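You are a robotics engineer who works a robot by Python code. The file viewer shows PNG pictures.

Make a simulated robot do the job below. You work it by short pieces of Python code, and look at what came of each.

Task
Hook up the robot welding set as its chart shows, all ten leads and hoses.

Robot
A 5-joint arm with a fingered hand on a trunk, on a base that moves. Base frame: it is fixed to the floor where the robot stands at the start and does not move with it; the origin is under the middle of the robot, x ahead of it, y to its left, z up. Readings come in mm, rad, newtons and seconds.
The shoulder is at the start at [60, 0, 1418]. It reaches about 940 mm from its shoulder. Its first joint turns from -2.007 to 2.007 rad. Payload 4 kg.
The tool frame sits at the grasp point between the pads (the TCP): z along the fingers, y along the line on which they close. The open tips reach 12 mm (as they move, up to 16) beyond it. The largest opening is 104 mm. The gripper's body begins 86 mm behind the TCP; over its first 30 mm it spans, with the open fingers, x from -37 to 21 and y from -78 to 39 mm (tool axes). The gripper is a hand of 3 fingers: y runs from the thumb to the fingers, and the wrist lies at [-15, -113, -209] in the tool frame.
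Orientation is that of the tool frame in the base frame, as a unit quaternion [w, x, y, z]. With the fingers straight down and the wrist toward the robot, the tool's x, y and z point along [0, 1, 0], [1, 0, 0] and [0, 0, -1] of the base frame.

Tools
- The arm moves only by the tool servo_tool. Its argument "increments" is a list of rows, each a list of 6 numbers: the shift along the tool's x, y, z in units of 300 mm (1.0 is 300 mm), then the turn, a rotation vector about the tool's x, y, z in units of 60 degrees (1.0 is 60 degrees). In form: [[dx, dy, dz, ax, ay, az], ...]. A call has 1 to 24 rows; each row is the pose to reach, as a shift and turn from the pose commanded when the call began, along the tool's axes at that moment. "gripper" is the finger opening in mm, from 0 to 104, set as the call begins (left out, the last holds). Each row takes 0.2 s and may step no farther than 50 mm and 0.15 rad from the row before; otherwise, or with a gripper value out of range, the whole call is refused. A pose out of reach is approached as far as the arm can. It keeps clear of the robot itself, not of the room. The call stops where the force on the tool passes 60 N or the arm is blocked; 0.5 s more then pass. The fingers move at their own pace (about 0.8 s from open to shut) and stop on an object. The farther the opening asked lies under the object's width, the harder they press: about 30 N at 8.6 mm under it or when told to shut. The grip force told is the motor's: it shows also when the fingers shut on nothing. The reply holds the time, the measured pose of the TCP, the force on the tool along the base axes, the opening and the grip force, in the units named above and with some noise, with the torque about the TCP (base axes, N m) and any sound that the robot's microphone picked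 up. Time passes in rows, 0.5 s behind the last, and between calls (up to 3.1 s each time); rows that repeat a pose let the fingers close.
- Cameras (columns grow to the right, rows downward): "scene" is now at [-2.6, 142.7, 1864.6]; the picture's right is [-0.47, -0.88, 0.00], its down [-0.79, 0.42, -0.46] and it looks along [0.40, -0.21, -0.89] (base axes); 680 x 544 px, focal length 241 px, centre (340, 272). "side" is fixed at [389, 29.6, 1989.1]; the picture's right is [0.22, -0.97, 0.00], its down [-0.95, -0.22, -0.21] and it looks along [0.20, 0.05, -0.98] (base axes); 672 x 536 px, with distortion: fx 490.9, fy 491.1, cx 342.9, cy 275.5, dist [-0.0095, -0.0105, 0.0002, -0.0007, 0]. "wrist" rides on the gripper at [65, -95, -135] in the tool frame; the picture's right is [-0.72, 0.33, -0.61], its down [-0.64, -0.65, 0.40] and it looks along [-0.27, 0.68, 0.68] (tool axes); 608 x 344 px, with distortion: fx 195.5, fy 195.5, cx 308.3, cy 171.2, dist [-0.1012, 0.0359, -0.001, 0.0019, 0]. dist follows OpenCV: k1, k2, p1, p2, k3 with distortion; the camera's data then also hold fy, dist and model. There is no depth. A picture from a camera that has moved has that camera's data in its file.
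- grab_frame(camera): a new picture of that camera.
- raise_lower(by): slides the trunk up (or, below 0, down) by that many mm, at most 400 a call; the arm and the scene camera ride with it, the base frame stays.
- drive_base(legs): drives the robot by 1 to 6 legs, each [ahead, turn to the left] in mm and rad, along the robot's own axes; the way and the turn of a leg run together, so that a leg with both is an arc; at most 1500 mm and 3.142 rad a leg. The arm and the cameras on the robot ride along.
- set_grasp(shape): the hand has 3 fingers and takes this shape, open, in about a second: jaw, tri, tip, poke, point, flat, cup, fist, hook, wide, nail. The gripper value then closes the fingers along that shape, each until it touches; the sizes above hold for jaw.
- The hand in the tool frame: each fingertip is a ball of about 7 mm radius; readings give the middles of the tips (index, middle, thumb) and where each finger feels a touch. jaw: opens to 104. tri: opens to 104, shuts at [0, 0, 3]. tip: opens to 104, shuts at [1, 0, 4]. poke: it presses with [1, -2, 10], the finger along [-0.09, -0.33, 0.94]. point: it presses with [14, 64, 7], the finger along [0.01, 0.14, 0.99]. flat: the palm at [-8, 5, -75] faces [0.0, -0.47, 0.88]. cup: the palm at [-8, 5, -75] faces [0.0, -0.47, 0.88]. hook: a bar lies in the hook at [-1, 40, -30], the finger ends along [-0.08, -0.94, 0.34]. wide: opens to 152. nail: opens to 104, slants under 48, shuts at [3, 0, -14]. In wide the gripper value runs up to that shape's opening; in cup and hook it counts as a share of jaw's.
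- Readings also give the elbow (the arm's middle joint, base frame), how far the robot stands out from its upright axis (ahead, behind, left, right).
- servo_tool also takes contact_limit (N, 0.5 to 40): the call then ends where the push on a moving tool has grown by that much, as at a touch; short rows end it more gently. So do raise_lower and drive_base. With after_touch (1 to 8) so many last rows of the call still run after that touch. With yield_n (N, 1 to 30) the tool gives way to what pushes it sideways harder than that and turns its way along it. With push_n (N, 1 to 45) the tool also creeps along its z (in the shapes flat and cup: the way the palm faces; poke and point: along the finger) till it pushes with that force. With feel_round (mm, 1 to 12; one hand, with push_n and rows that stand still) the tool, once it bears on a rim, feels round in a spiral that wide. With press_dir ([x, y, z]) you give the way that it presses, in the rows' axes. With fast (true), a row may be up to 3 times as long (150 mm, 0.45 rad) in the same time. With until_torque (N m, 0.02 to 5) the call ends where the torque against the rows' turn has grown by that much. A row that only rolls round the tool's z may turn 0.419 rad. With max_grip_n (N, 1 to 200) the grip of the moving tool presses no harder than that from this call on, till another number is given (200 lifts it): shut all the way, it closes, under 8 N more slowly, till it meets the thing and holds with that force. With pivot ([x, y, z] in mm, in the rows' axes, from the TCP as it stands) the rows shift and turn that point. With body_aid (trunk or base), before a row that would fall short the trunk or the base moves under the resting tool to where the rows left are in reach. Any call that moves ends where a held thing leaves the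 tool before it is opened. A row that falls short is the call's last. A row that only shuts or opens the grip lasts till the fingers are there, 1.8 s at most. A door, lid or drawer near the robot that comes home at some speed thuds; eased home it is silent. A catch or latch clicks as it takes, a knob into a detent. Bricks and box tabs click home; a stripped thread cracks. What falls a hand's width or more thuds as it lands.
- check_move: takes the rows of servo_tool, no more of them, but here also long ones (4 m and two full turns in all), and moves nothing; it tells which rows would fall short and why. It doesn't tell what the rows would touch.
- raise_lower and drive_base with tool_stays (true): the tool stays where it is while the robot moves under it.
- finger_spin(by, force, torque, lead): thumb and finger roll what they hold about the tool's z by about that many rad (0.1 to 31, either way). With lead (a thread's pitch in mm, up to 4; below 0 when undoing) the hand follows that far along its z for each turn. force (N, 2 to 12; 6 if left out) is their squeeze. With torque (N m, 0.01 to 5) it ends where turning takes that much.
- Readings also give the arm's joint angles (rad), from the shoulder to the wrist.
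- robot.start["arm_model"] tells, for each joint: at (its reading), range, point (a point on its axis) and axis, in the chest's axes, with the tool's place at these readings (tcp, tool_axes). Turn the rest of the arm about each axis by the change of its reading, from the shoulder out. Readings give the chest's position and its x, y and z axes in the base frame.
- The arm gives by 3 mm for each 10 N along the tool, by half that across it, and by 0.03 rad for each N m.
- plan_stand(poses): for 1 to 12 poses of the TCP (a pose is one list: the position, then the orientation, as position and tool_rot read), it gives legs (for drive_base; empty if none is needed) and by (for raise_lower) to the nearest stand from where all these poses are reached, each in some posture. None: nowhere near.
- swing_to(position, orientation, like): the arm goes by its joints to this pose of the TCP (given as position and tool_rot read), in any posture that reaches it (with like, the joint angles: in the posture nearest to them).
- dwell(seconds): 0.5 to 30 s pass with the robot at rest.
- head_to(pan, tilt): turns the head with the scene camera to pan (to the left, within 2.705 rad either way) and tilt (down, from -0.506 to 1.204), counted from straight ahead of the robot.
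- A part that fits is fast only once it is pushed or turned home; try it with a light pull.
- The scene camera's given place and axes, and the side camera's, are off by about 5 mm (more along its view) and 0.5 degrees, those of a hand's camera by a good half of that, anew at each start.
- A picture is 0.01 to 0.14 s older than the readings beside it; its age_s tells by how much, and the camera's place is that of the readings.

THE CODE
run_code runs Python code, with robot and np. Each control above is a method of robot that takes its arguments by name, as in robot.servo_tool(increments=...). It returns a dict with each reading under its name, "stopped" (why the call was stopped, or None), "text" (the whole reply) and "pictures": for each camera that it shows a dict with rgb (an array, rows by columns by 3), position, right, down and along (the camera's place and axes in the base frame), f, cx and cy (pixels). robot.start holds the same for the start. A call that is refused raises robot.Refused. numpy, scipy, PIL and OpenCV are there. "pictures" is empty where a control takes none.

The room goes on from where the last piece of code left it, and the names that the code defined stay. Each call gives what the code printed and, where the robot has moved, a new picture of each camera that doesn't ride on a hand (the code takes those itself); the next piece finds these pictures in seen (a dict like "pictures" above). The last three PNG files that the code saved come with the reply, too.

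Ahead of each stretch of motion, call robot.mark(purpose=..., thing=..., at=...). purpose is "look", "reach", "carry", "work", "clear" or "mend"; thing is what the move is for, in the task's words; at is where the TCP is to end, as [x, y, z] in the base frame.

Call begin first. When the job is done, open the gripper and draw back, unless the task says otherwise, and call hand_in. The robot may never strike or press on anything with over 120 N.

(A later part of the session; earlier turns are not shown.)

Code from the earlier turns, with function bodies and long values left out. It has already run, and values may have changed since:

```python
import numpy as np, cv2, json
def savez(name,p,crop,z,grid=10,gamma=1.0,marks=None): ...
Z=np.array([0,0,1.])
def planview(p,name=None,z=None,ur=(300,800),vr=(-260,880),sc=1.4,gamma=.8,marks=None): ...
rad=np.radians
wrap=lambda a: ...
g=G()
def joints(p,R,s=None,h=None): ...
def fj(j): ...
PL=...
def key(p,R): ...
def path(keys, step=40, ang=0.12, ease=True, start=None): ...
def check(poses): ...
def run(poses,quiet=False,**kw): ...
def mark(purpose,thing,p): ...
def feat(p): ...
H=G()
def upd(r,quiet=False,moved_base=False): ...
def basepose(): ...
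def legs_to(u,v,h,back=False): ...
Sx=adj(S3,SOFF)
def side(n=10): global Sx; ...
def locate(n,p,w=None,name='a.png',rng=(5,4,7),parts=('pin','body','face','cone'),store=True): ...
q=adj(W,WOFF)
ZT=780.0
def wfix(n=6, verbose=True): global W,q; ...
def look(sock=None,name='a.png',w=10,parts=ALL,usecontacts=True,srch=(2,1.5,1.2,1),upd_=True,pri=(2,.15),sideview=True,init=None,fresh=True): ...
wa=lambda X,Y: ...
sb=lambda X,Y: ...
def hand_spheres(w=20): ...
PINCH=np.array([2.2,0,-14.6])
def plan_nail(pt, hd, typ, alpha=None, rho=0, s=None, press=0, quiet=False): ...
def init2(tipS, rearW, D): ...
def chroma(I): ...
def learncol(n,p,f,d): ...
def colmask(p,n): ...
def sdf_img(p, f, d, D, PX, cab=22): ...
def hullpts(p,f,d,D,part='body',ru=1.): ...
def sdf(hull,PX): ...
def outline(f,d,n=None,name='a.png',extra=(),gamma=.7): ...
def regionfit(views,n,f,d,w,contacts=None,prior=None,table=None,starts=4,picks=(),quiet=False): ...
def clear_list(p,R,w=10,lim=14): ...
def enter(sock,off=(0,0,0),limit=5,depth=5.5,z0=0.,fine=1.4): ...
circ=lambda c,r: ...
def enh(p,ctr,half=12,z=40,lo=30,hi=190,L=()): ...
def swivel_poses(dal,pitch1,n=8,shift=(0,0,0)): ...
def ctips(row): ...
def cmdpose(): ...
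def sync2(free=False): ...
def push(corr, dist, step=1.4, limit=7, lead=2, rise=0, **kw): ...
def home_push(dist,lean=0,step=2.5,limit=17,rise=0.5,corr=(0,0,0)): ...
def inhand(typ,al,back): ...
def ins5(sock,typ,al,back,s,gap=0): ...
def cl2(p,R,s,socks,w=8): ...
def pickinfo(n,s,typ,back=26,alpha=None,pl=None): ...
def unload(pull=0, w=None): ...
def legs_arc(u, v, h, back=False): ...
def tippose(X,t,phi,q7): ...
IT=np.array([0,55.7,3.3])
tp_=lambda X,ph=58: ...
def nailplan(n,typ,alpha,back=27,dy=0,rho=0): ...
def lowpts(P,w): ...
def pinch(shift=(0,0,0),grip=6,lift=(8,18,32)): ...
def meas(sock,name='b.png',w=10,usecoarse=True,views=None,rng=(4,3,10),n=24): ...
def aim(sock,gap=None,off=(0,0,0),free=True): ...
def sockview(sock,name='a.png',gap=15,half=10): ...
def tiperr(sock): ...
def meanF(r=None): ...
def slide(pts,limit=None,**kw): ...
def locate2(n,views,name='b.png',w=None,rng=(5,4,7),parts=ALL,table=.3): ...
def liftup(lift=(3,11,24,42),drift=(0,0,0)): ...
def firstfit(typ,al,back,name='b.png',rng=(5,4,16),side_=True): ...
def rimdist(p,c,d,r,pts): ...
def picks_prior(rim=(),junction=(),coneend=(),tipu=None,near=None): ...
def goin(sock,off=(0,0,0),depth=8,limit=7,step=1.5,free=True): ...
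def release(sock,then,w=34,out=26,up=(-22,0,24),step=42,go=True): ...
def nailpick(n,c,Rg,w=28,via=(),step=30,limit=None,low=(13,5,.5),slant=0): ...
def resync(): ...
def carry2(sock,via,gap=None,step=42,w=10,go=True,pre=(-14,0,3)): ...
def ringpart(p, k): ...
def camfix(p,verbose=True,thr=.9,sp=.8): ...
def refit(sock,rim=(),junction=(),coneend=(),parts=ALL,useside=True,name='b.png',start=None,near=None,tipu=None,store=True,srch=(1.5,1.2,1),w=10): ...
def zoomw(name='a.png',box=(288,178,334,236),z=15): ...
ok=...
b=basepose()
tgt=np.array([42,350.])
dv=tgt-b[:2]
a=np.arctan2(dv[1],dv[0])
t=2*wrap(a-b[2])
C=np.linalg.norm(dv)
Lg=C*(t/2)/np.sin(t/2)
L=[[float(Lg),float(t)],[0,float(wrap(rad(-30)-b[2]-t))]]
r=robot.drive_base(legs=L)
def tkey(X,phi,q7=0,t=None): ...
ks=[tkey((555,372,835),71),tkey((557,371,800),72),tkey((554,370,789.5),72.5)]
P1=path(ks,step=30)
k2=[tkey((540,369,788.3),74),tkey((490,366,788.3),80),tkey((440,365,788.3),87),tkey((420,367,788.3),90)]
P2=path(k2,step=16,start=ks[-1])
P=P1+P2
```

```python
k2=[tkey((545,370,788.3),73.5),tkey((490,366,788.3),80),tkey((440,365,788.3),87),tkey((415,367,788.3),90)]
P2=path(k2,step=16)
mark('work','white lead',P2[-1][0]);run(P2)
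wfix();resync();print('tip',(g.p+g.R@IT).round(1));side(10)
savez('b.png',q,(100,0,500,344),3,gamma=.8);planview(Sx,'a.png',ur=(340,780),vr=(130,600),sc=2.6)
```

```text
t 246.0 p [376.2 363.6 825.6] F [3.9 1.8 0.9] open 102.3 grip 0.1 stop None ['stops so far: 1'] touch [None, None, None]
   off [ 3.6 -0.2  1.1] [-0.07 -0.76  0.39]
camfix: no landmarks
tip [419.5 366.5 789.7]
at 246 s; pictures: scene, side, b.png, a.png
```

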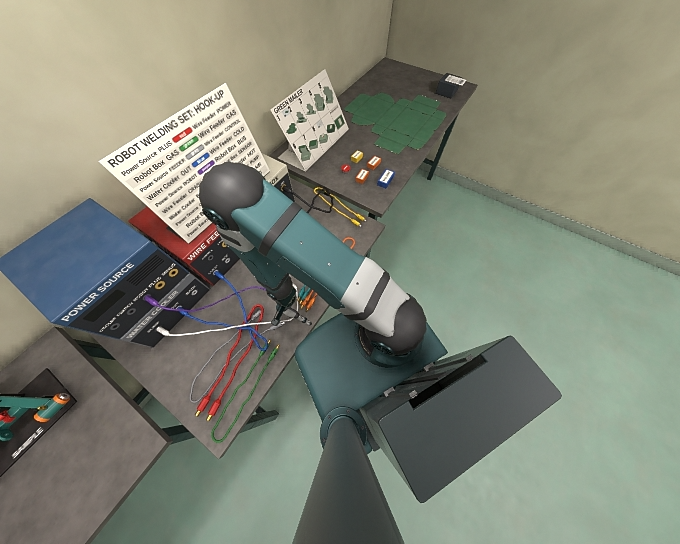

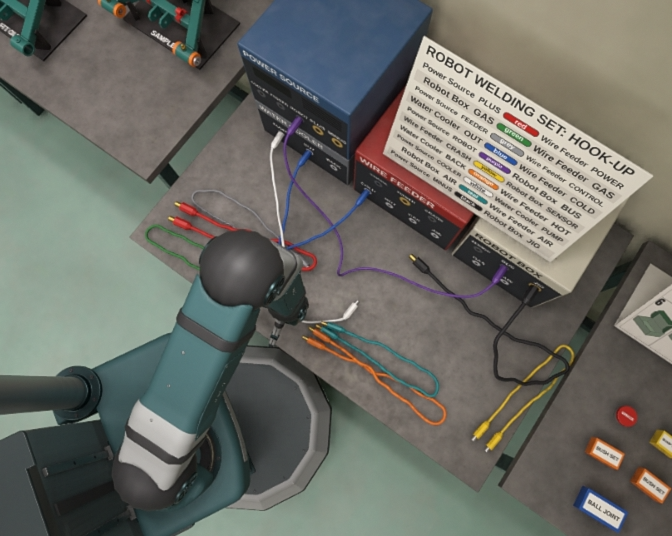

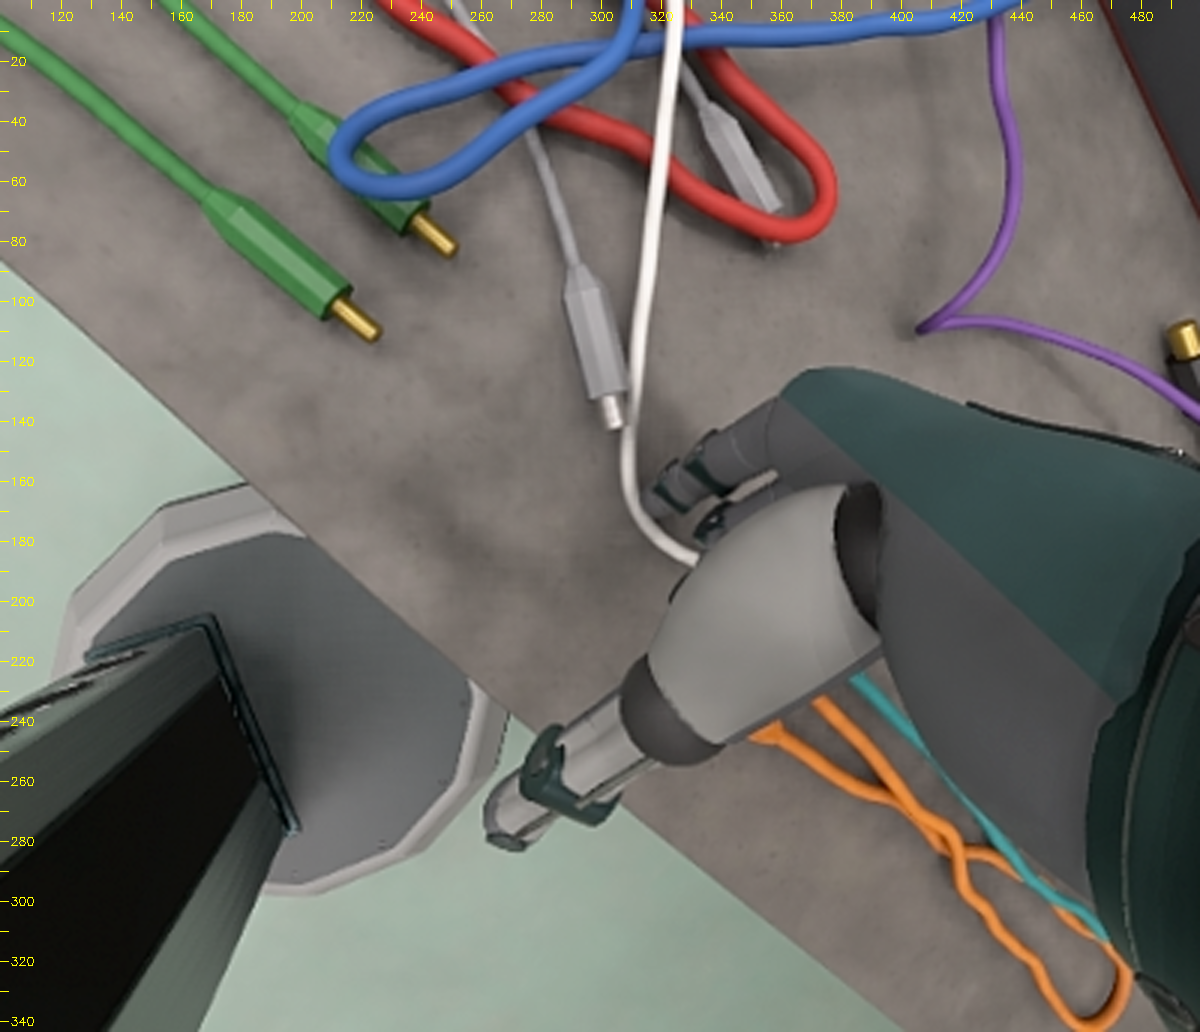

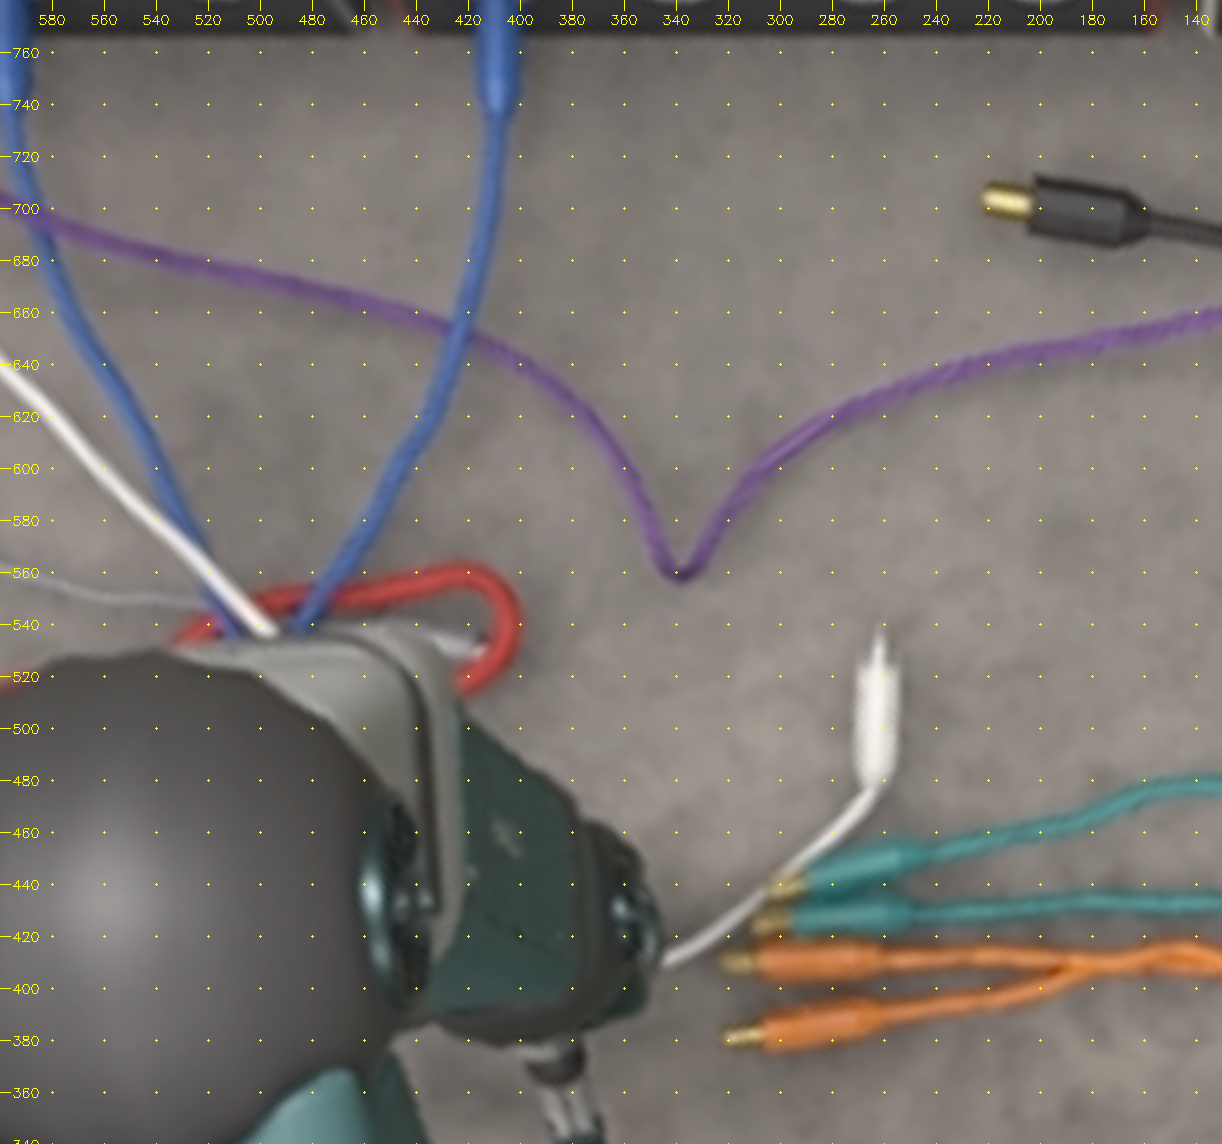

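```python
PL['white1']=(524,262,0)
locate('white1',Sx,name='c.png')
print(PL['white1'])
c,Rg=plan_nail(np.array([500,260.]),rad(-45),-1,38)
kg=key(c,Rg);print(Rg.round(2))
sync2()
ks=[tkey((428,374,790),89),tkey((434,376,815),87),np.r_[450,320,850,(rad(87)+kg[3])/2,kg[4]*.5],kg+np.r_[Z*42,0,0]]
P=path(ks,step=30);print(len(P),check(P)[:30],[round(joints(*x)['D']) for x in P],lowpts(P,100))
```

```text
face [522.2 261.3 787.9] heading -4.0 pitch -0.0 rb 8.1 n [47] rms 0.40 sd [0.4 0.4 0.2 1.  0.5 0.2]
(np.float64(522.1650167907252), np.float64(261.3054167486273), np.float64(-3.98519089150302))
alpha 38.0 turn -13.8 D385 r256 radial-8 j1 21 j2 1.28 j4 2.19 j6 -1.22 roll-52 pitch39 TCP [505.5 250.8 778.7]
[[-0.41  0.86  0.32]
 [ 0.67  0.52 -0.53]
 [-0.62  0.   -0.79]]
13 every row is in reach
fingerti [369, 354, 346, 339, 334, 330, 326, 325, 327, 332, 341, 350, 355] [15, 40, 47, 53, 57, 61, 64, 65, 63, 59, 52, 46, 43]
at 247 s; pictures: scene, side, c.png
```

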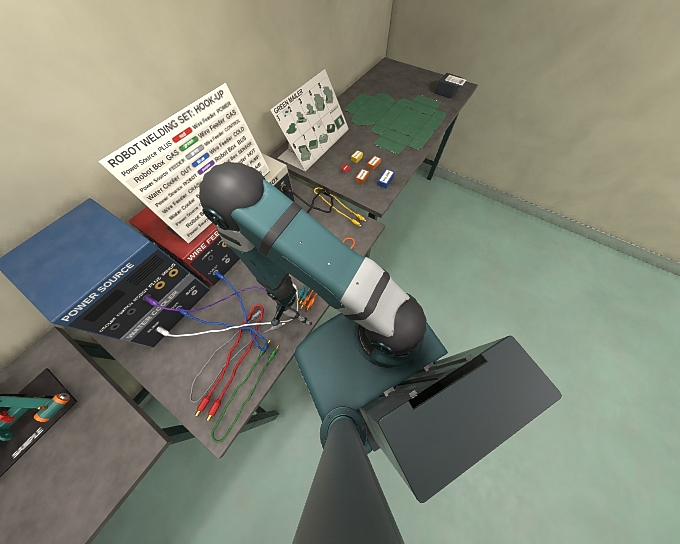

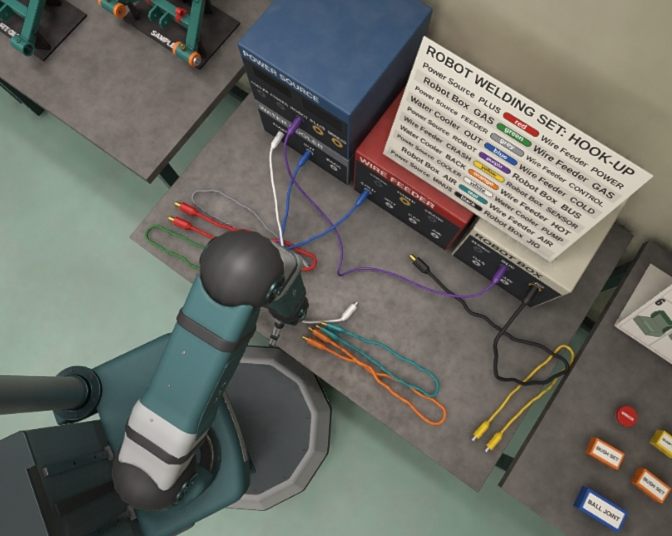

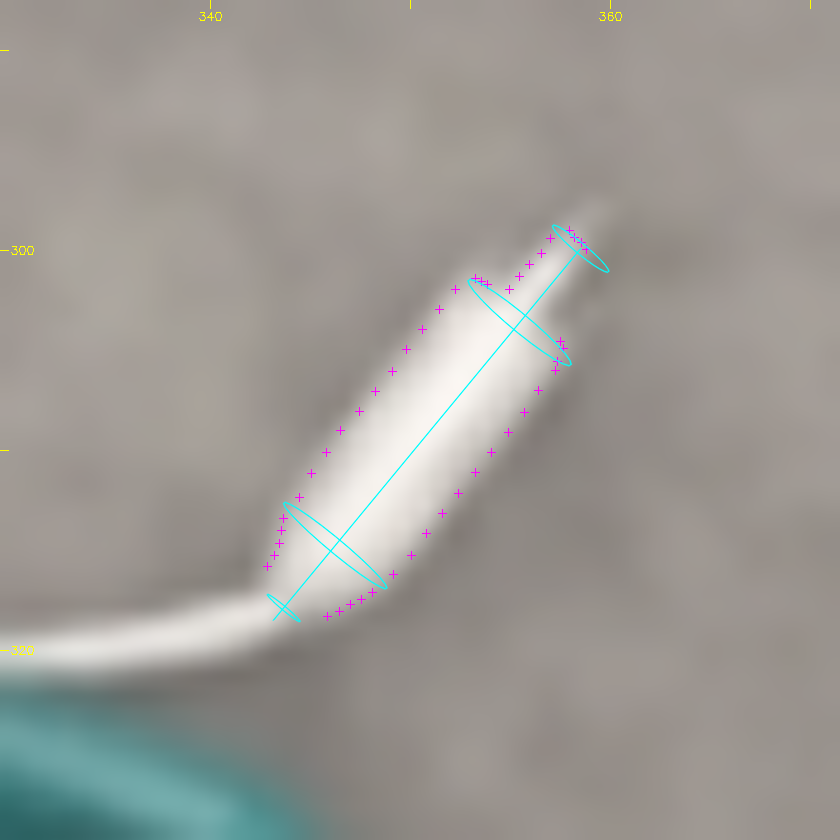

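```python
ks=[tkey((428,374,790),89),tkey((440,376,815),87),np.r_[480,330,848,rad(68),kg[4]*.45],kg+np.r_[Z*42,0,0]]
P=path(ks,step=32);print(len(P),check(P)[:30],[round(joints(*x)['D']) for x in P],lowpts(P,100))
if check(P).startswith('every'):
    mark('reach','white lead',P[-1][0]);run(P)
    wfix();resync();side(10)
    savez('b.png',q,(150,60,450,300),4,gamma=.8);planview(Sx,'a.png',ur=(340,780),vr=(130,600),sc=2.6)
```

```text
13 every row is in reach
fingerti [370, 363, 368, 372, 374, 370, 363, 356, 352, 350, 350, 353, 355] [16, 40, 46, 50, 54, 57, 59, 60, 58, 54, 50, 45, 43]
t 249.8 p [502.3 251.5 821.9] F [-0.3 -0.3 -0.4] open 93.5 grip 0.1 stop None ['stops so far: 1'] touch [None, None, None]
   off [-3.3  0.6  1.2] [-0.06 -0.2  -0.05]
camfix rings 1 (0 part) labels 4 [ 0.35 -0.18  0.66] sd [0.48 0.4  0.64] max res 0.8
at 250 s; pictures: scene, side, b.png, a.png
```

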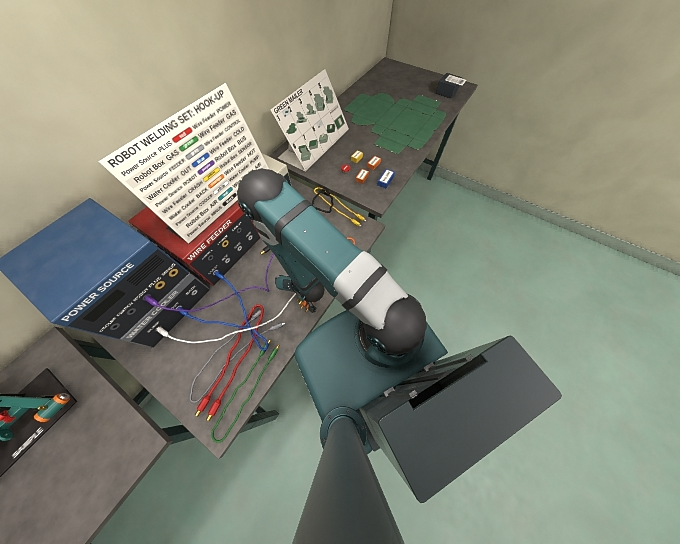

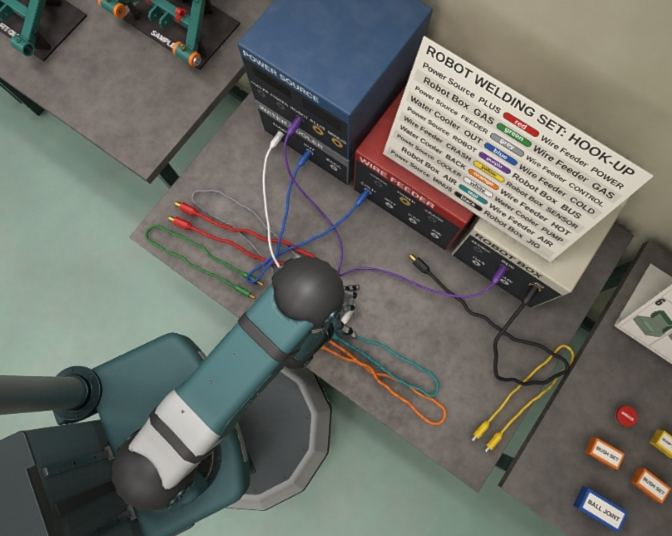

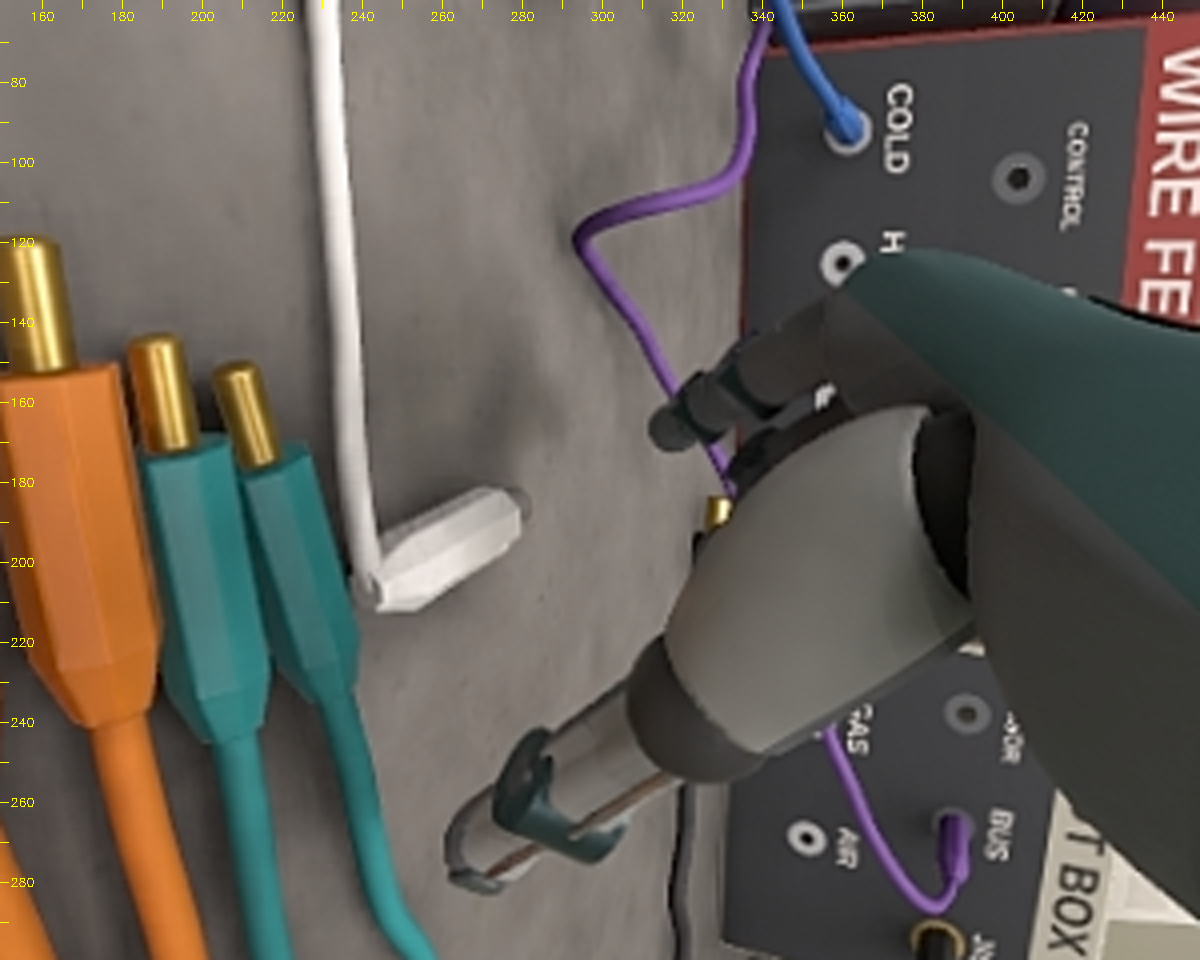

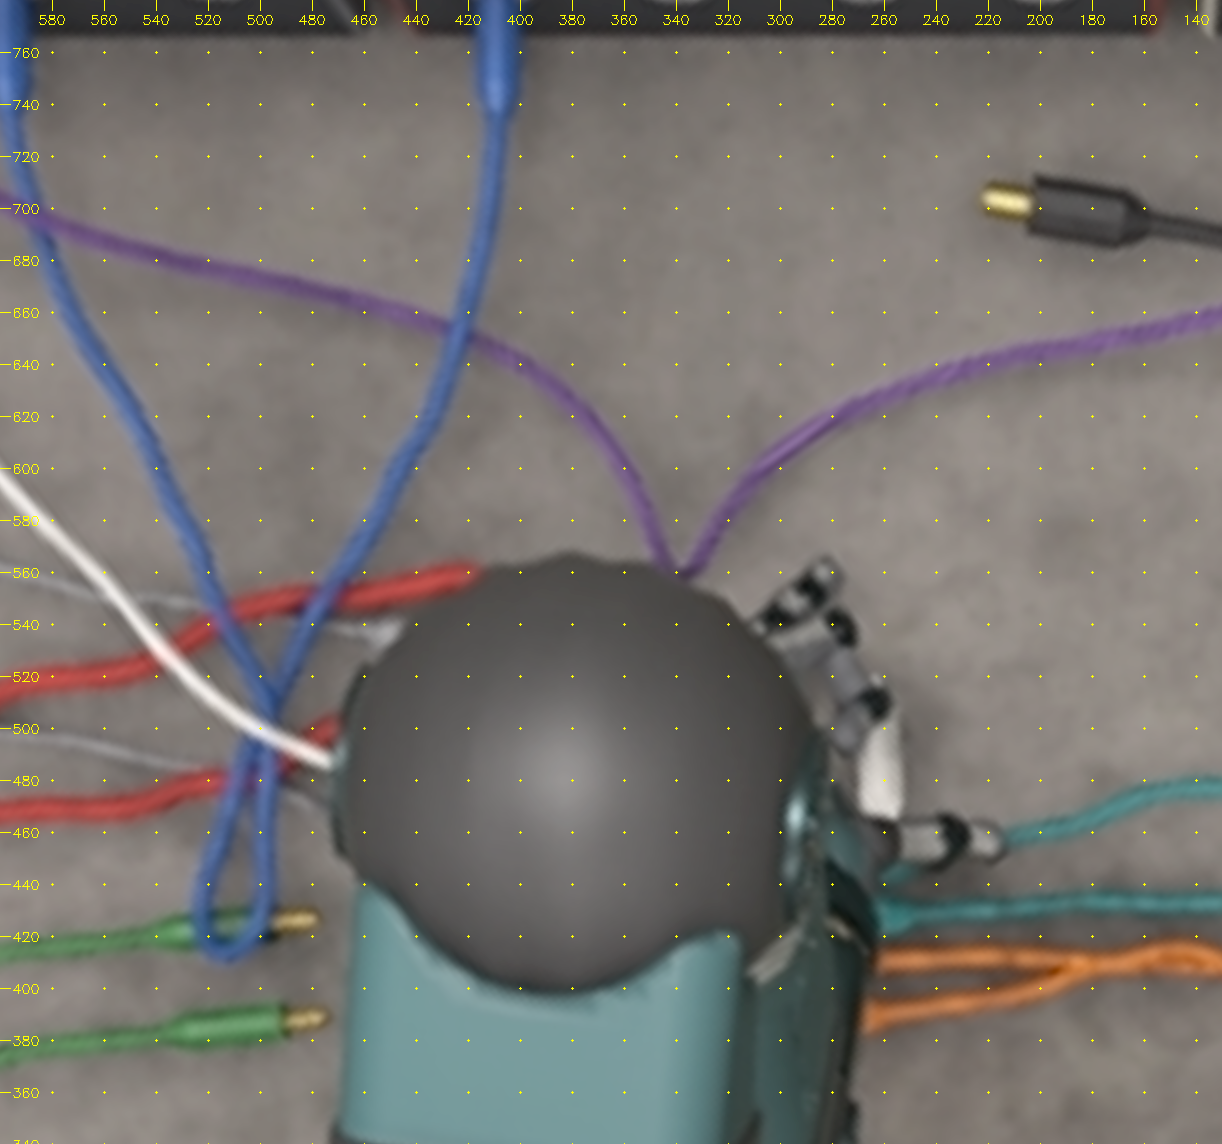

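```python
PL['white1']=(507,263,4)
f,d=locate2('white1',[q],name='c.png',w=100,rng=(6,4,10))
print(PL['white1'])
planview(q,'a.png',ur=(400,560),vr=(180,360),sc=6)
for n,pl in (('teal1',(441,289,105)),('teal2',(427,294,95)),('orange1',(411,307,91))):
    PL[n]=pl;locate2(n,[q],name=None,w=100);print(n,PL[n])
```

```text
face [506.4 263.6 788. ] heading 3.8 pitch 0.3 rb 8.3 n [67] rms 0.61 sd [0.4 0.2 0.2 0.4 0.4 0.1]
(np.float64(506.4340574912303), np.float64(263.6278042382701), np.float64(3.7631663270759463))
face [440.7 290.2 786.9] heading 104.5 pitch -0.3 rb 7.5 n [52] rms 0.82 sd [0.2 0.2 0.2 0.5 0.4 0.1]
teal1 (np.float64(440.7327881953064), np.float64(290.213527111818), np.float64(104.4551109777309))
face [425.5 295.7 787. ] heading 96.3 pitch 0.1 rb 7.0 n [59] rms 0.76 sd [0.2 0.1 0.2 0.4 0.5 0.1]
teal2 (np.float64(425.493562201757), np.float64(295.67152725992366), np.float64(96.25850527021022))
face [408.7 307.5 787. ] heading 92.1 pitch -0.3 rb 7.7 n [62] rms 0.53 sd [0.1 0.1 0.2 0.3 0.5 0. ]
orange1 (np.float64(408.7467036731335), np.float64(307.5026808470069), np.float64(92.1132235719203))
at 250 s; pictures: c.png, a.png
```

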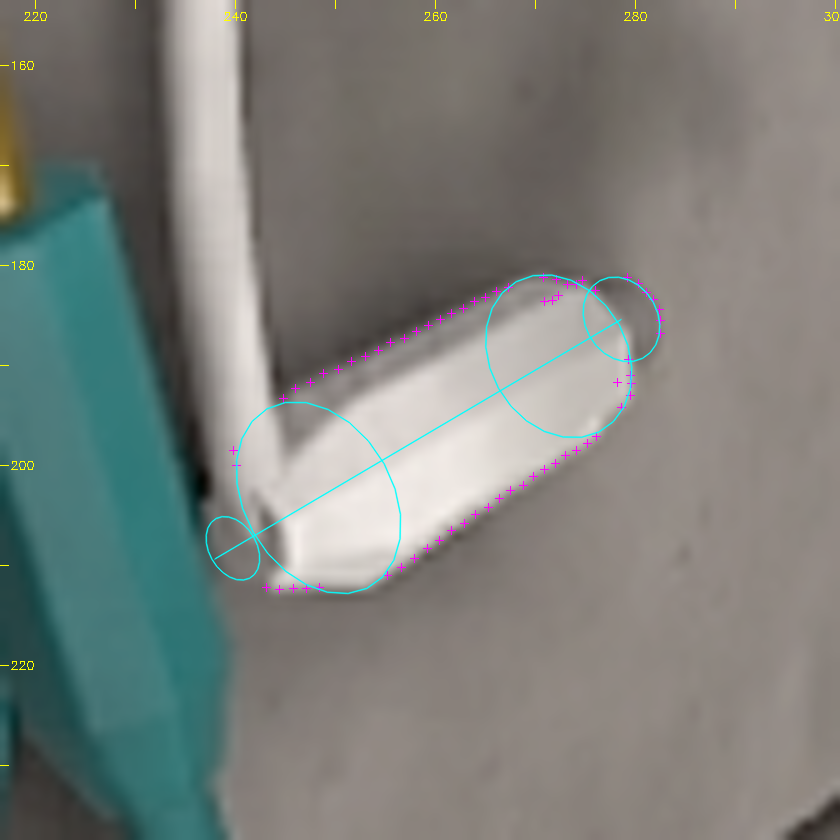

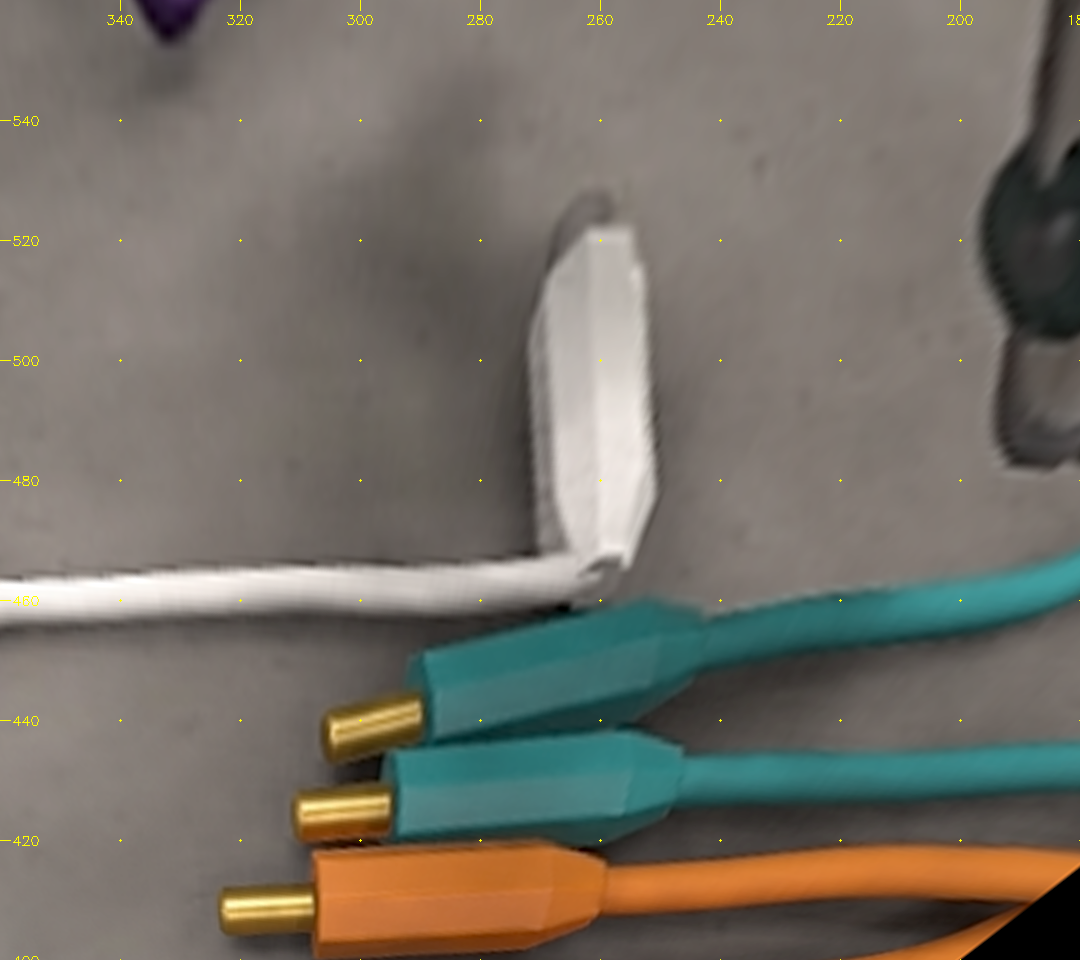

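```python
IN28=np.array([2.5,22,-14.4]);TH28=np.array([2,-22,-14.8])
ks=[tkey((508,286,812),64,-50,IN28),tkey((503,283.5,793),69,-50,IN28)]
P1=path(ks,step=24)
ks2=[tkey((502,276,790.8),69,-50,IN28),tkey((501,258.5,790.5),66,-51,IN28)]
P2=path(ks2,step=6,start=ks[-1],ease=False)
P=P1+P2
print(len(P),check(P)[:30],lowpts(P,28))
for p_,R_ in P:print((p_+R_@IN28).round(1),(p_+R_@TH28).round(1))
```

```text
12 every row is in reach
fingerti [44, 41, 38, 32, 25, 12, 5, 4, 3, 3, 3, 3]
[517.1 275.6 830.8] [479.6 252.6 833. ]
[516.3 280.7 828.6] [479.2 257.5 833.8]
[514.3 283.9 824.8] [477.9 260.7 833. ]
[511.5 285.6 819.4] [475.9 262.3 830.7]
[508.1 286.  812.3] [473.7 262.6 826.6]
[504.7 284.5 799.7] [471.1 261.2 816.1]
[503.  283.5 793. ] [469.8 260.2 810.1]
[502.3 278.7 791.3] [468.8 255.8 808.4]
[501.8 273.6 790.6] [468.1 251.2 807.7]
[501.5 268.6 790.3] [467.3 246.5 807.2]
[501.2 263.5 790.3] [466.6 241.7 806.6]
[501.  258.5 790.5] [466.  237.  806.2]
at 252 s; pictures: scene, side
```

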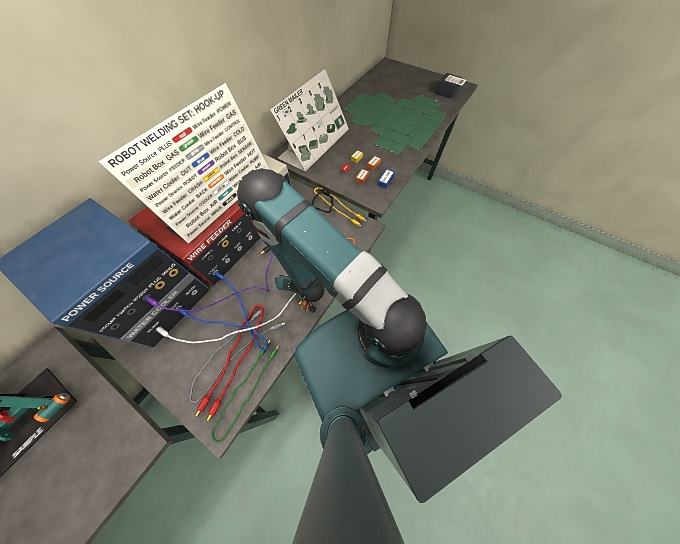

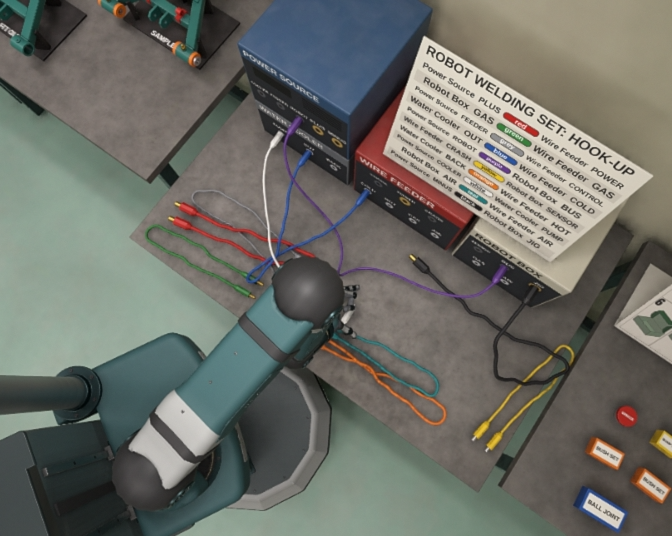

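```python
mark('reach','white lead',P[-1][0]);run(P,gripper=28);print(g.r['fingertips'])
wfix();resync();side(10);print('tip',(g.p+g.R@IN28).round(1))
savez('b.png',q,(220,120,380,280),7,gamma=.8);planview(q,'a.png',ur=(400,560),vr=(180,360),sc=6)
```

```text
t 255.0 p [484.1 240.1 785.2] F [-0.1  0.4  0.6] open 28.7 grip 0.1 stop None ['stops so far: 1'] touch [[2.4, 40.4, -11.7], None, None]
   off [ 0.8  0.7 -0.9] [-0.09 -0.1   0.2 ]
[[2.0, 22.1, -14.2], [-8.7, -4.0, -47.8], [2.0, -22.0, -14.6]]
camfix rings 3 (0 part) labels 4 [-0.41 -0.08 -0.11] sd [0.42 0.35 0.36] max res 1.7
tip [501.4 259.3 789.4]
at 255 s; pictures: scene, side, b.png, a.png
```

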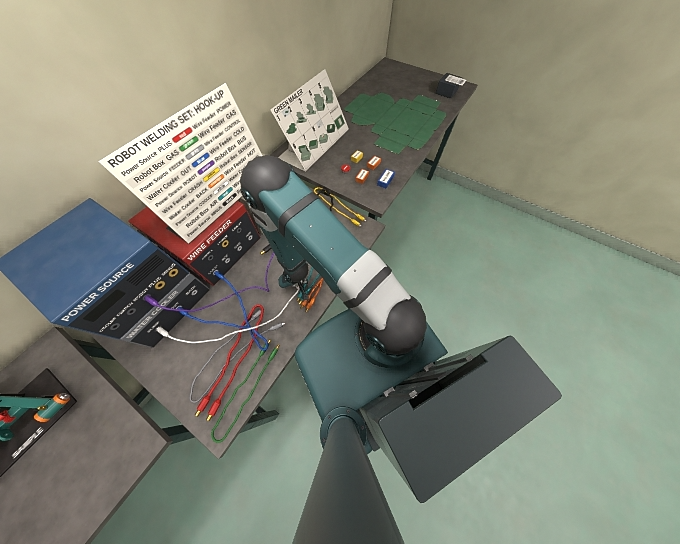

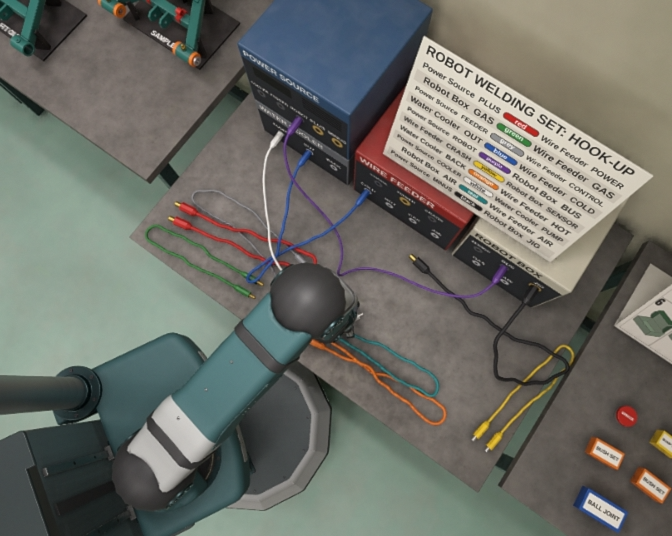

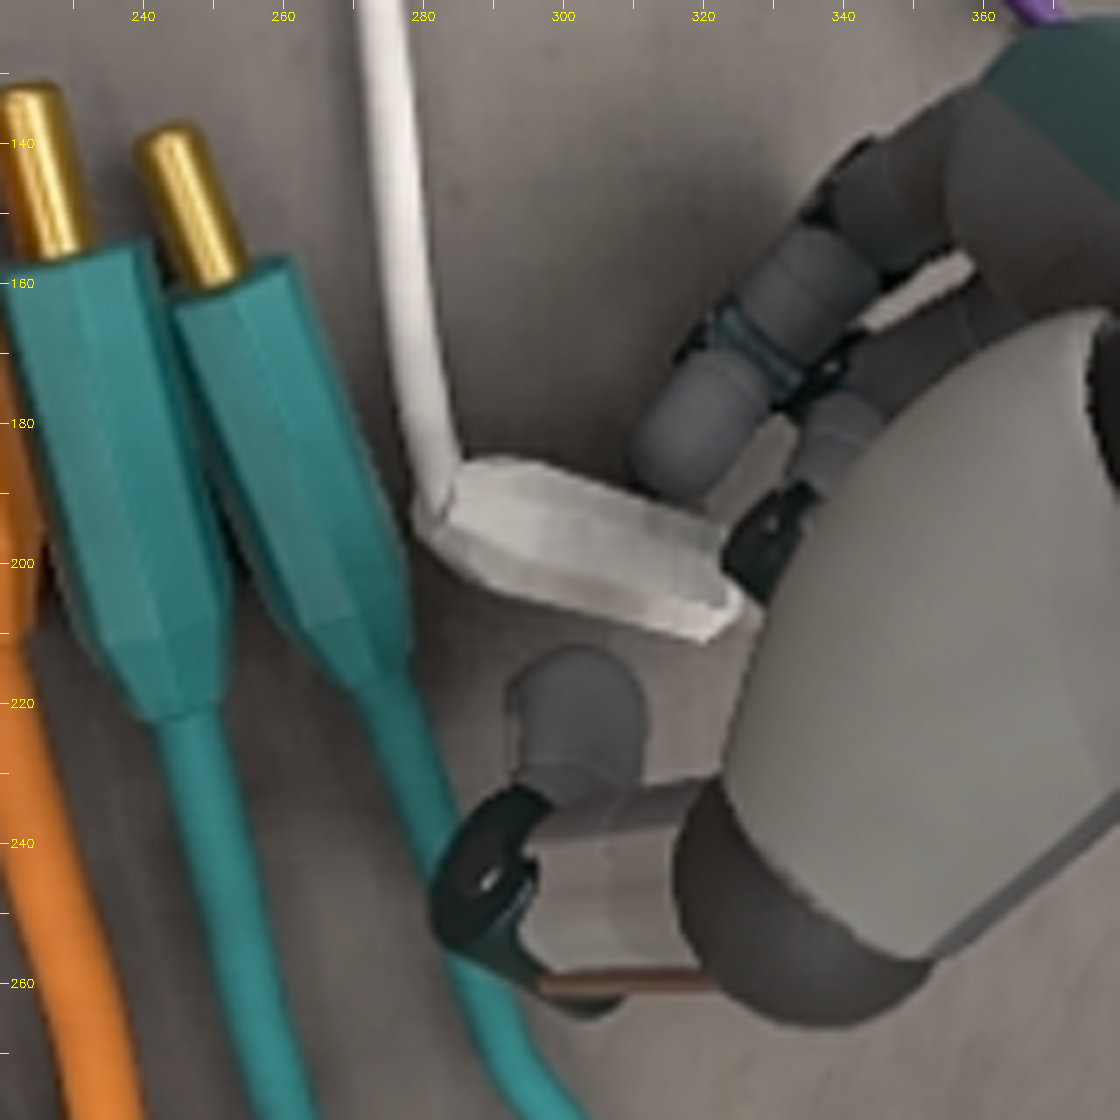

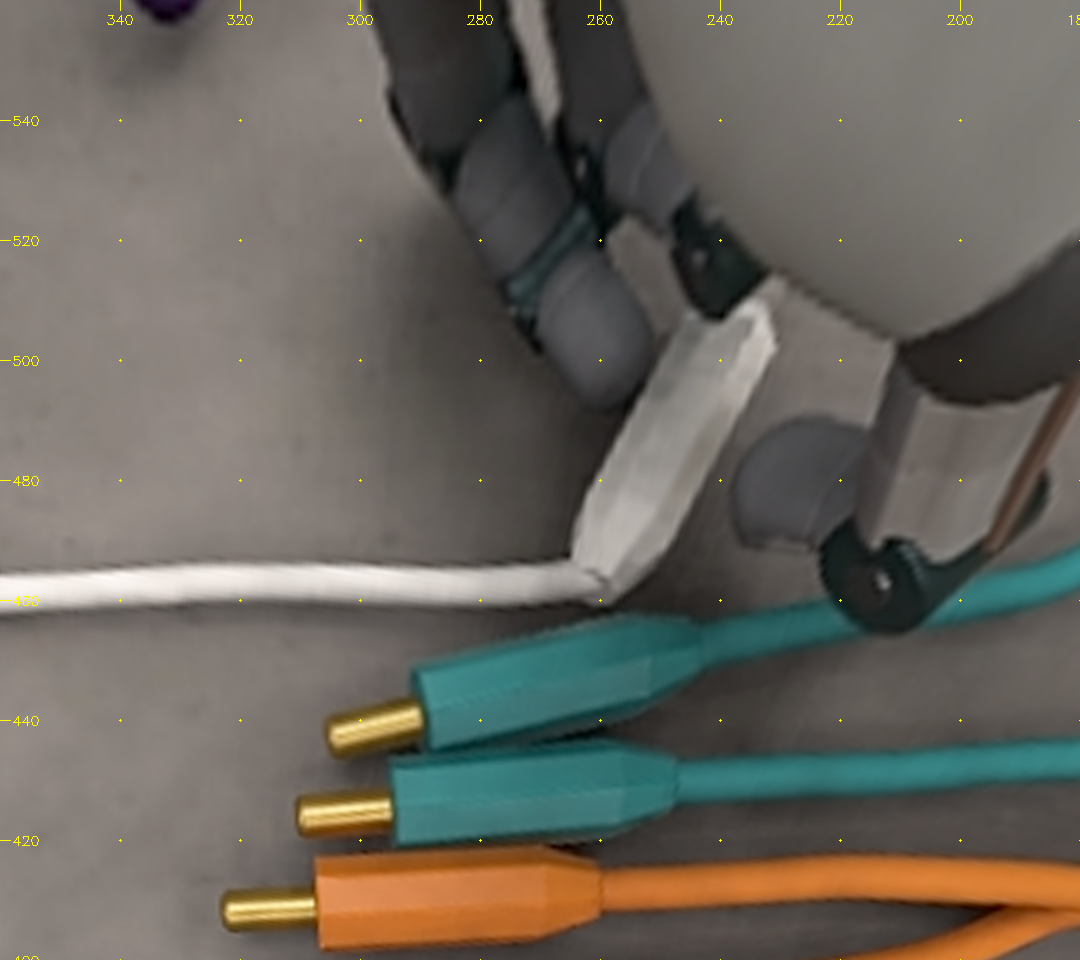

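```python
PL['white1']=(500,238,-28)
f,d=locate2('white1',[q],name='c.png',w=28,rng=(4,3,8));print(PL['white1'])
pc=f-24*d
c0,R0=plan_nail(pc,np.arctan2(d[1],d[0]),-1,38)
c1,R1=plan_nail(pc+[19,4,0],np.arctan2(d[1],d[0]),-1,38)
k0=key(c0,R0);k1=key(c1,R1)
def pkey(pc_,h,phi,q7):return tkey((pc_[0],pc_[1],ZT+h),phi,q7,PINCH)
ka=pkey(pc+[0,-1,0],13.0,50,-52);kb=pkey(pc+[9,1,0],12,47,-52);kc=k1+np.r_[0,0,1.5,0,0]
P=path([ka],step=8,ang=.1,ease=False)+path([kb,kc],step=6,ang=.08,start=ka,ease=False)
print(len(P),check(P)[:30],lowpts(P,28))
for p_,R_ in P:print((p_+R_@IN28).round(1),(p_+R_@TH28).round(1),(p_+R_@[2,-43,-20]).round(1))
print((c1+R1@PINCH).round(1))
```

```text
face [500.5 241.1 787.9] heading -27.5 pitch -0.0 rb 7.9 n [53] rms 0.56 sd [0.3 0.2 0.2 0.3 0.5 0.1]
(np.float64(500.4638669080477), np.float64(241.12217189056204), np.float64(-27.53857792763622))
alpha 38.0 turn -32.8 D372 r237 radial-10 j1 19 j2 1.30 j4 2.23 j6 -1.28 roll-52 pitch39 TCP [484.5 242.9 778.7]
alpha 38.0 turn -31.8 D384 r255 radial-9 j1 20 j2 1.29 j4 2.19 j6 -1.23 roll-52 pitch39 TCP [503.6 247.  778.7]
7 every row is in reach
fingerti [2, 2, 2, 2, 2, 2, 3]
[500.3 260.  789.7] [464.1 238.5 802.6] [446.9 230.7 813.1]
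[499.2 261.1 789.7] [462.2 239.4 799.6] [444.  231.8 808.6]
[498.  262.1 789.5] [460.3 240.4 796.5] [441.5 232.7 803.9]
[503.1 263.3 789.3] [465.4 241.4 795.5] [446.5 233.7 802.6]
[508.1 264.5 789.4] [470.3 242.5 794.3] [451.2 234.7 800.7]
[512.8 266.  789.6] [475.  243.7 792.6] [455.6 235.9 798. ]
[517.1 267.5 790. ] [479.3 245.  790.7] [459.6 237.  794.8]
[498.2 256.2 788.9]
at 255 s; pictures: scene, side, c.png
```

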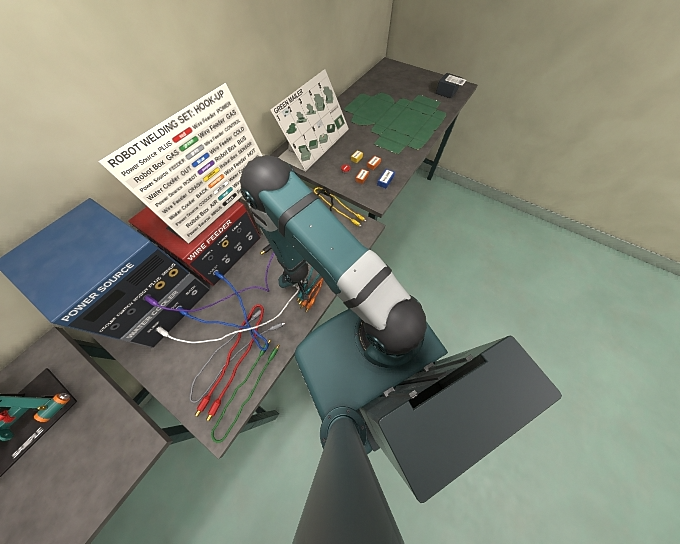

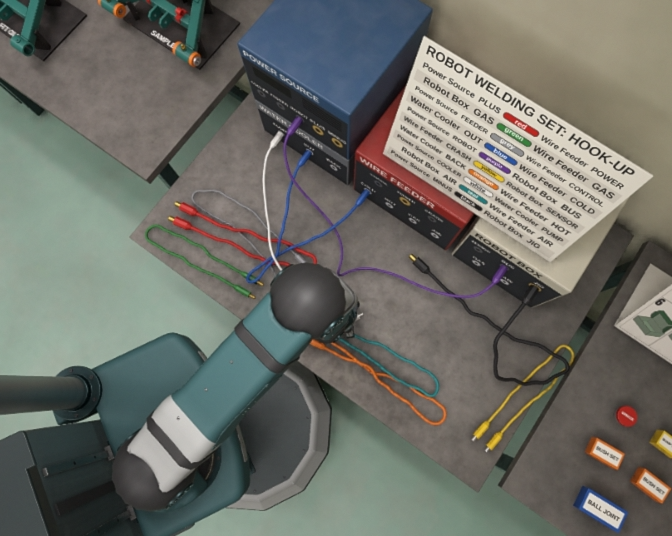

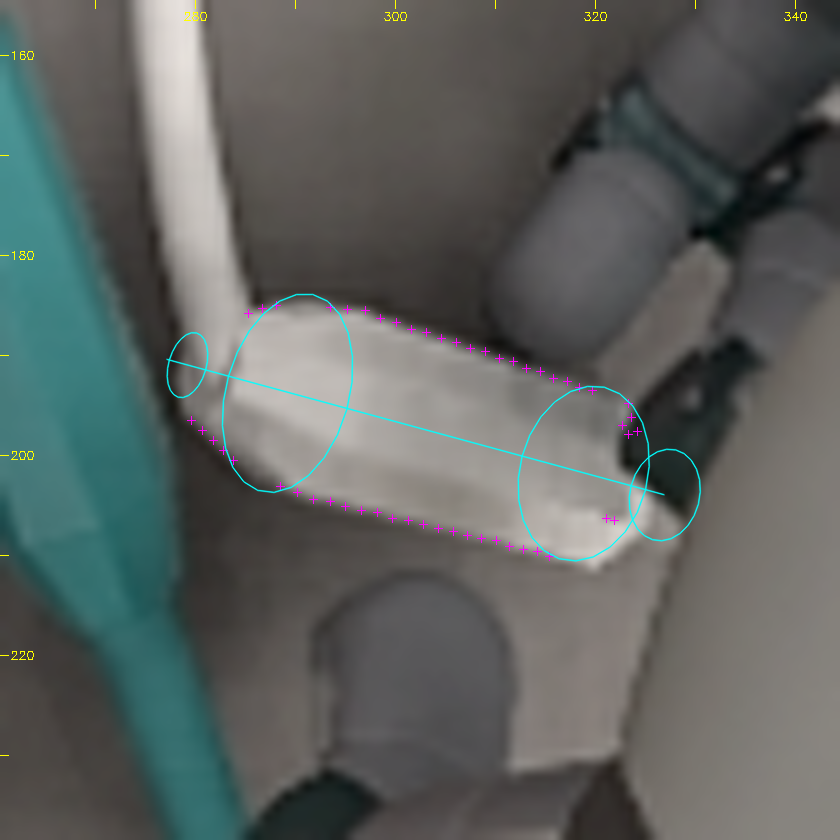

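```python
c1,R1=plan_nail(pc+[24,11,0],np.arctan2(d[1],d[0]),-1,38);k1=key(c1,R1)
ka=pkey(pc+[2.5,-1.5,0],13.0,50,-52);kb=pkey(pc+[13,4,0],11.8,46,-52);kc=k1+np.r_[0,0,1.0,0,0]
P=path([ka],step=8,ang=.1,ease=False)+path([kb,kc],step=7,ang=.08,start=ka,ease=False)
print(len(P),check(P)[:30],lowpts(P,22))
H.n='white1';mark('reach','white lead',P[-1][0]);run(P,gripper=23);print(g.r['fingertips'])
wfix();resync();side(10)
savez('b.png',q,(220,120,380,280),7,gamma=.8);planview(q,'a.png',ur=(400,560),vr=(180,360),sc=6)
```

```text
alpha 38.0 turn -30.8 D387 r259 radial-8 j1 21 j2 1.28 j4 2.18 j6 -1.22 roll-52 pitch39 TCP [508.8 254.1 778.7]
7 every row is in reach
fingerti [3, 3, 3, 3, 2, 2, 2]
t 256.9 p [508.5 254.4 779.3] F [-0.2 -0.2  0.3] open 22.6 grip 0.1 stop None ['stops so far: 1'] touch [None, None, None]
   off [-0.3  0.3 -0.5] [-0.13  0.34 -0.01]
[[4.2, 19.4, -12.5], [-8.7, -4.0, -47.8], [1.6, -19.8, -14.9]]
camfix rings 1 (0 part) labels 5 [ 1.34  0.55 -0.69] sd [0.55 0.47 0.73] max res 1.2
at 257 s; pictures: scene, side, b.png, a.png
```

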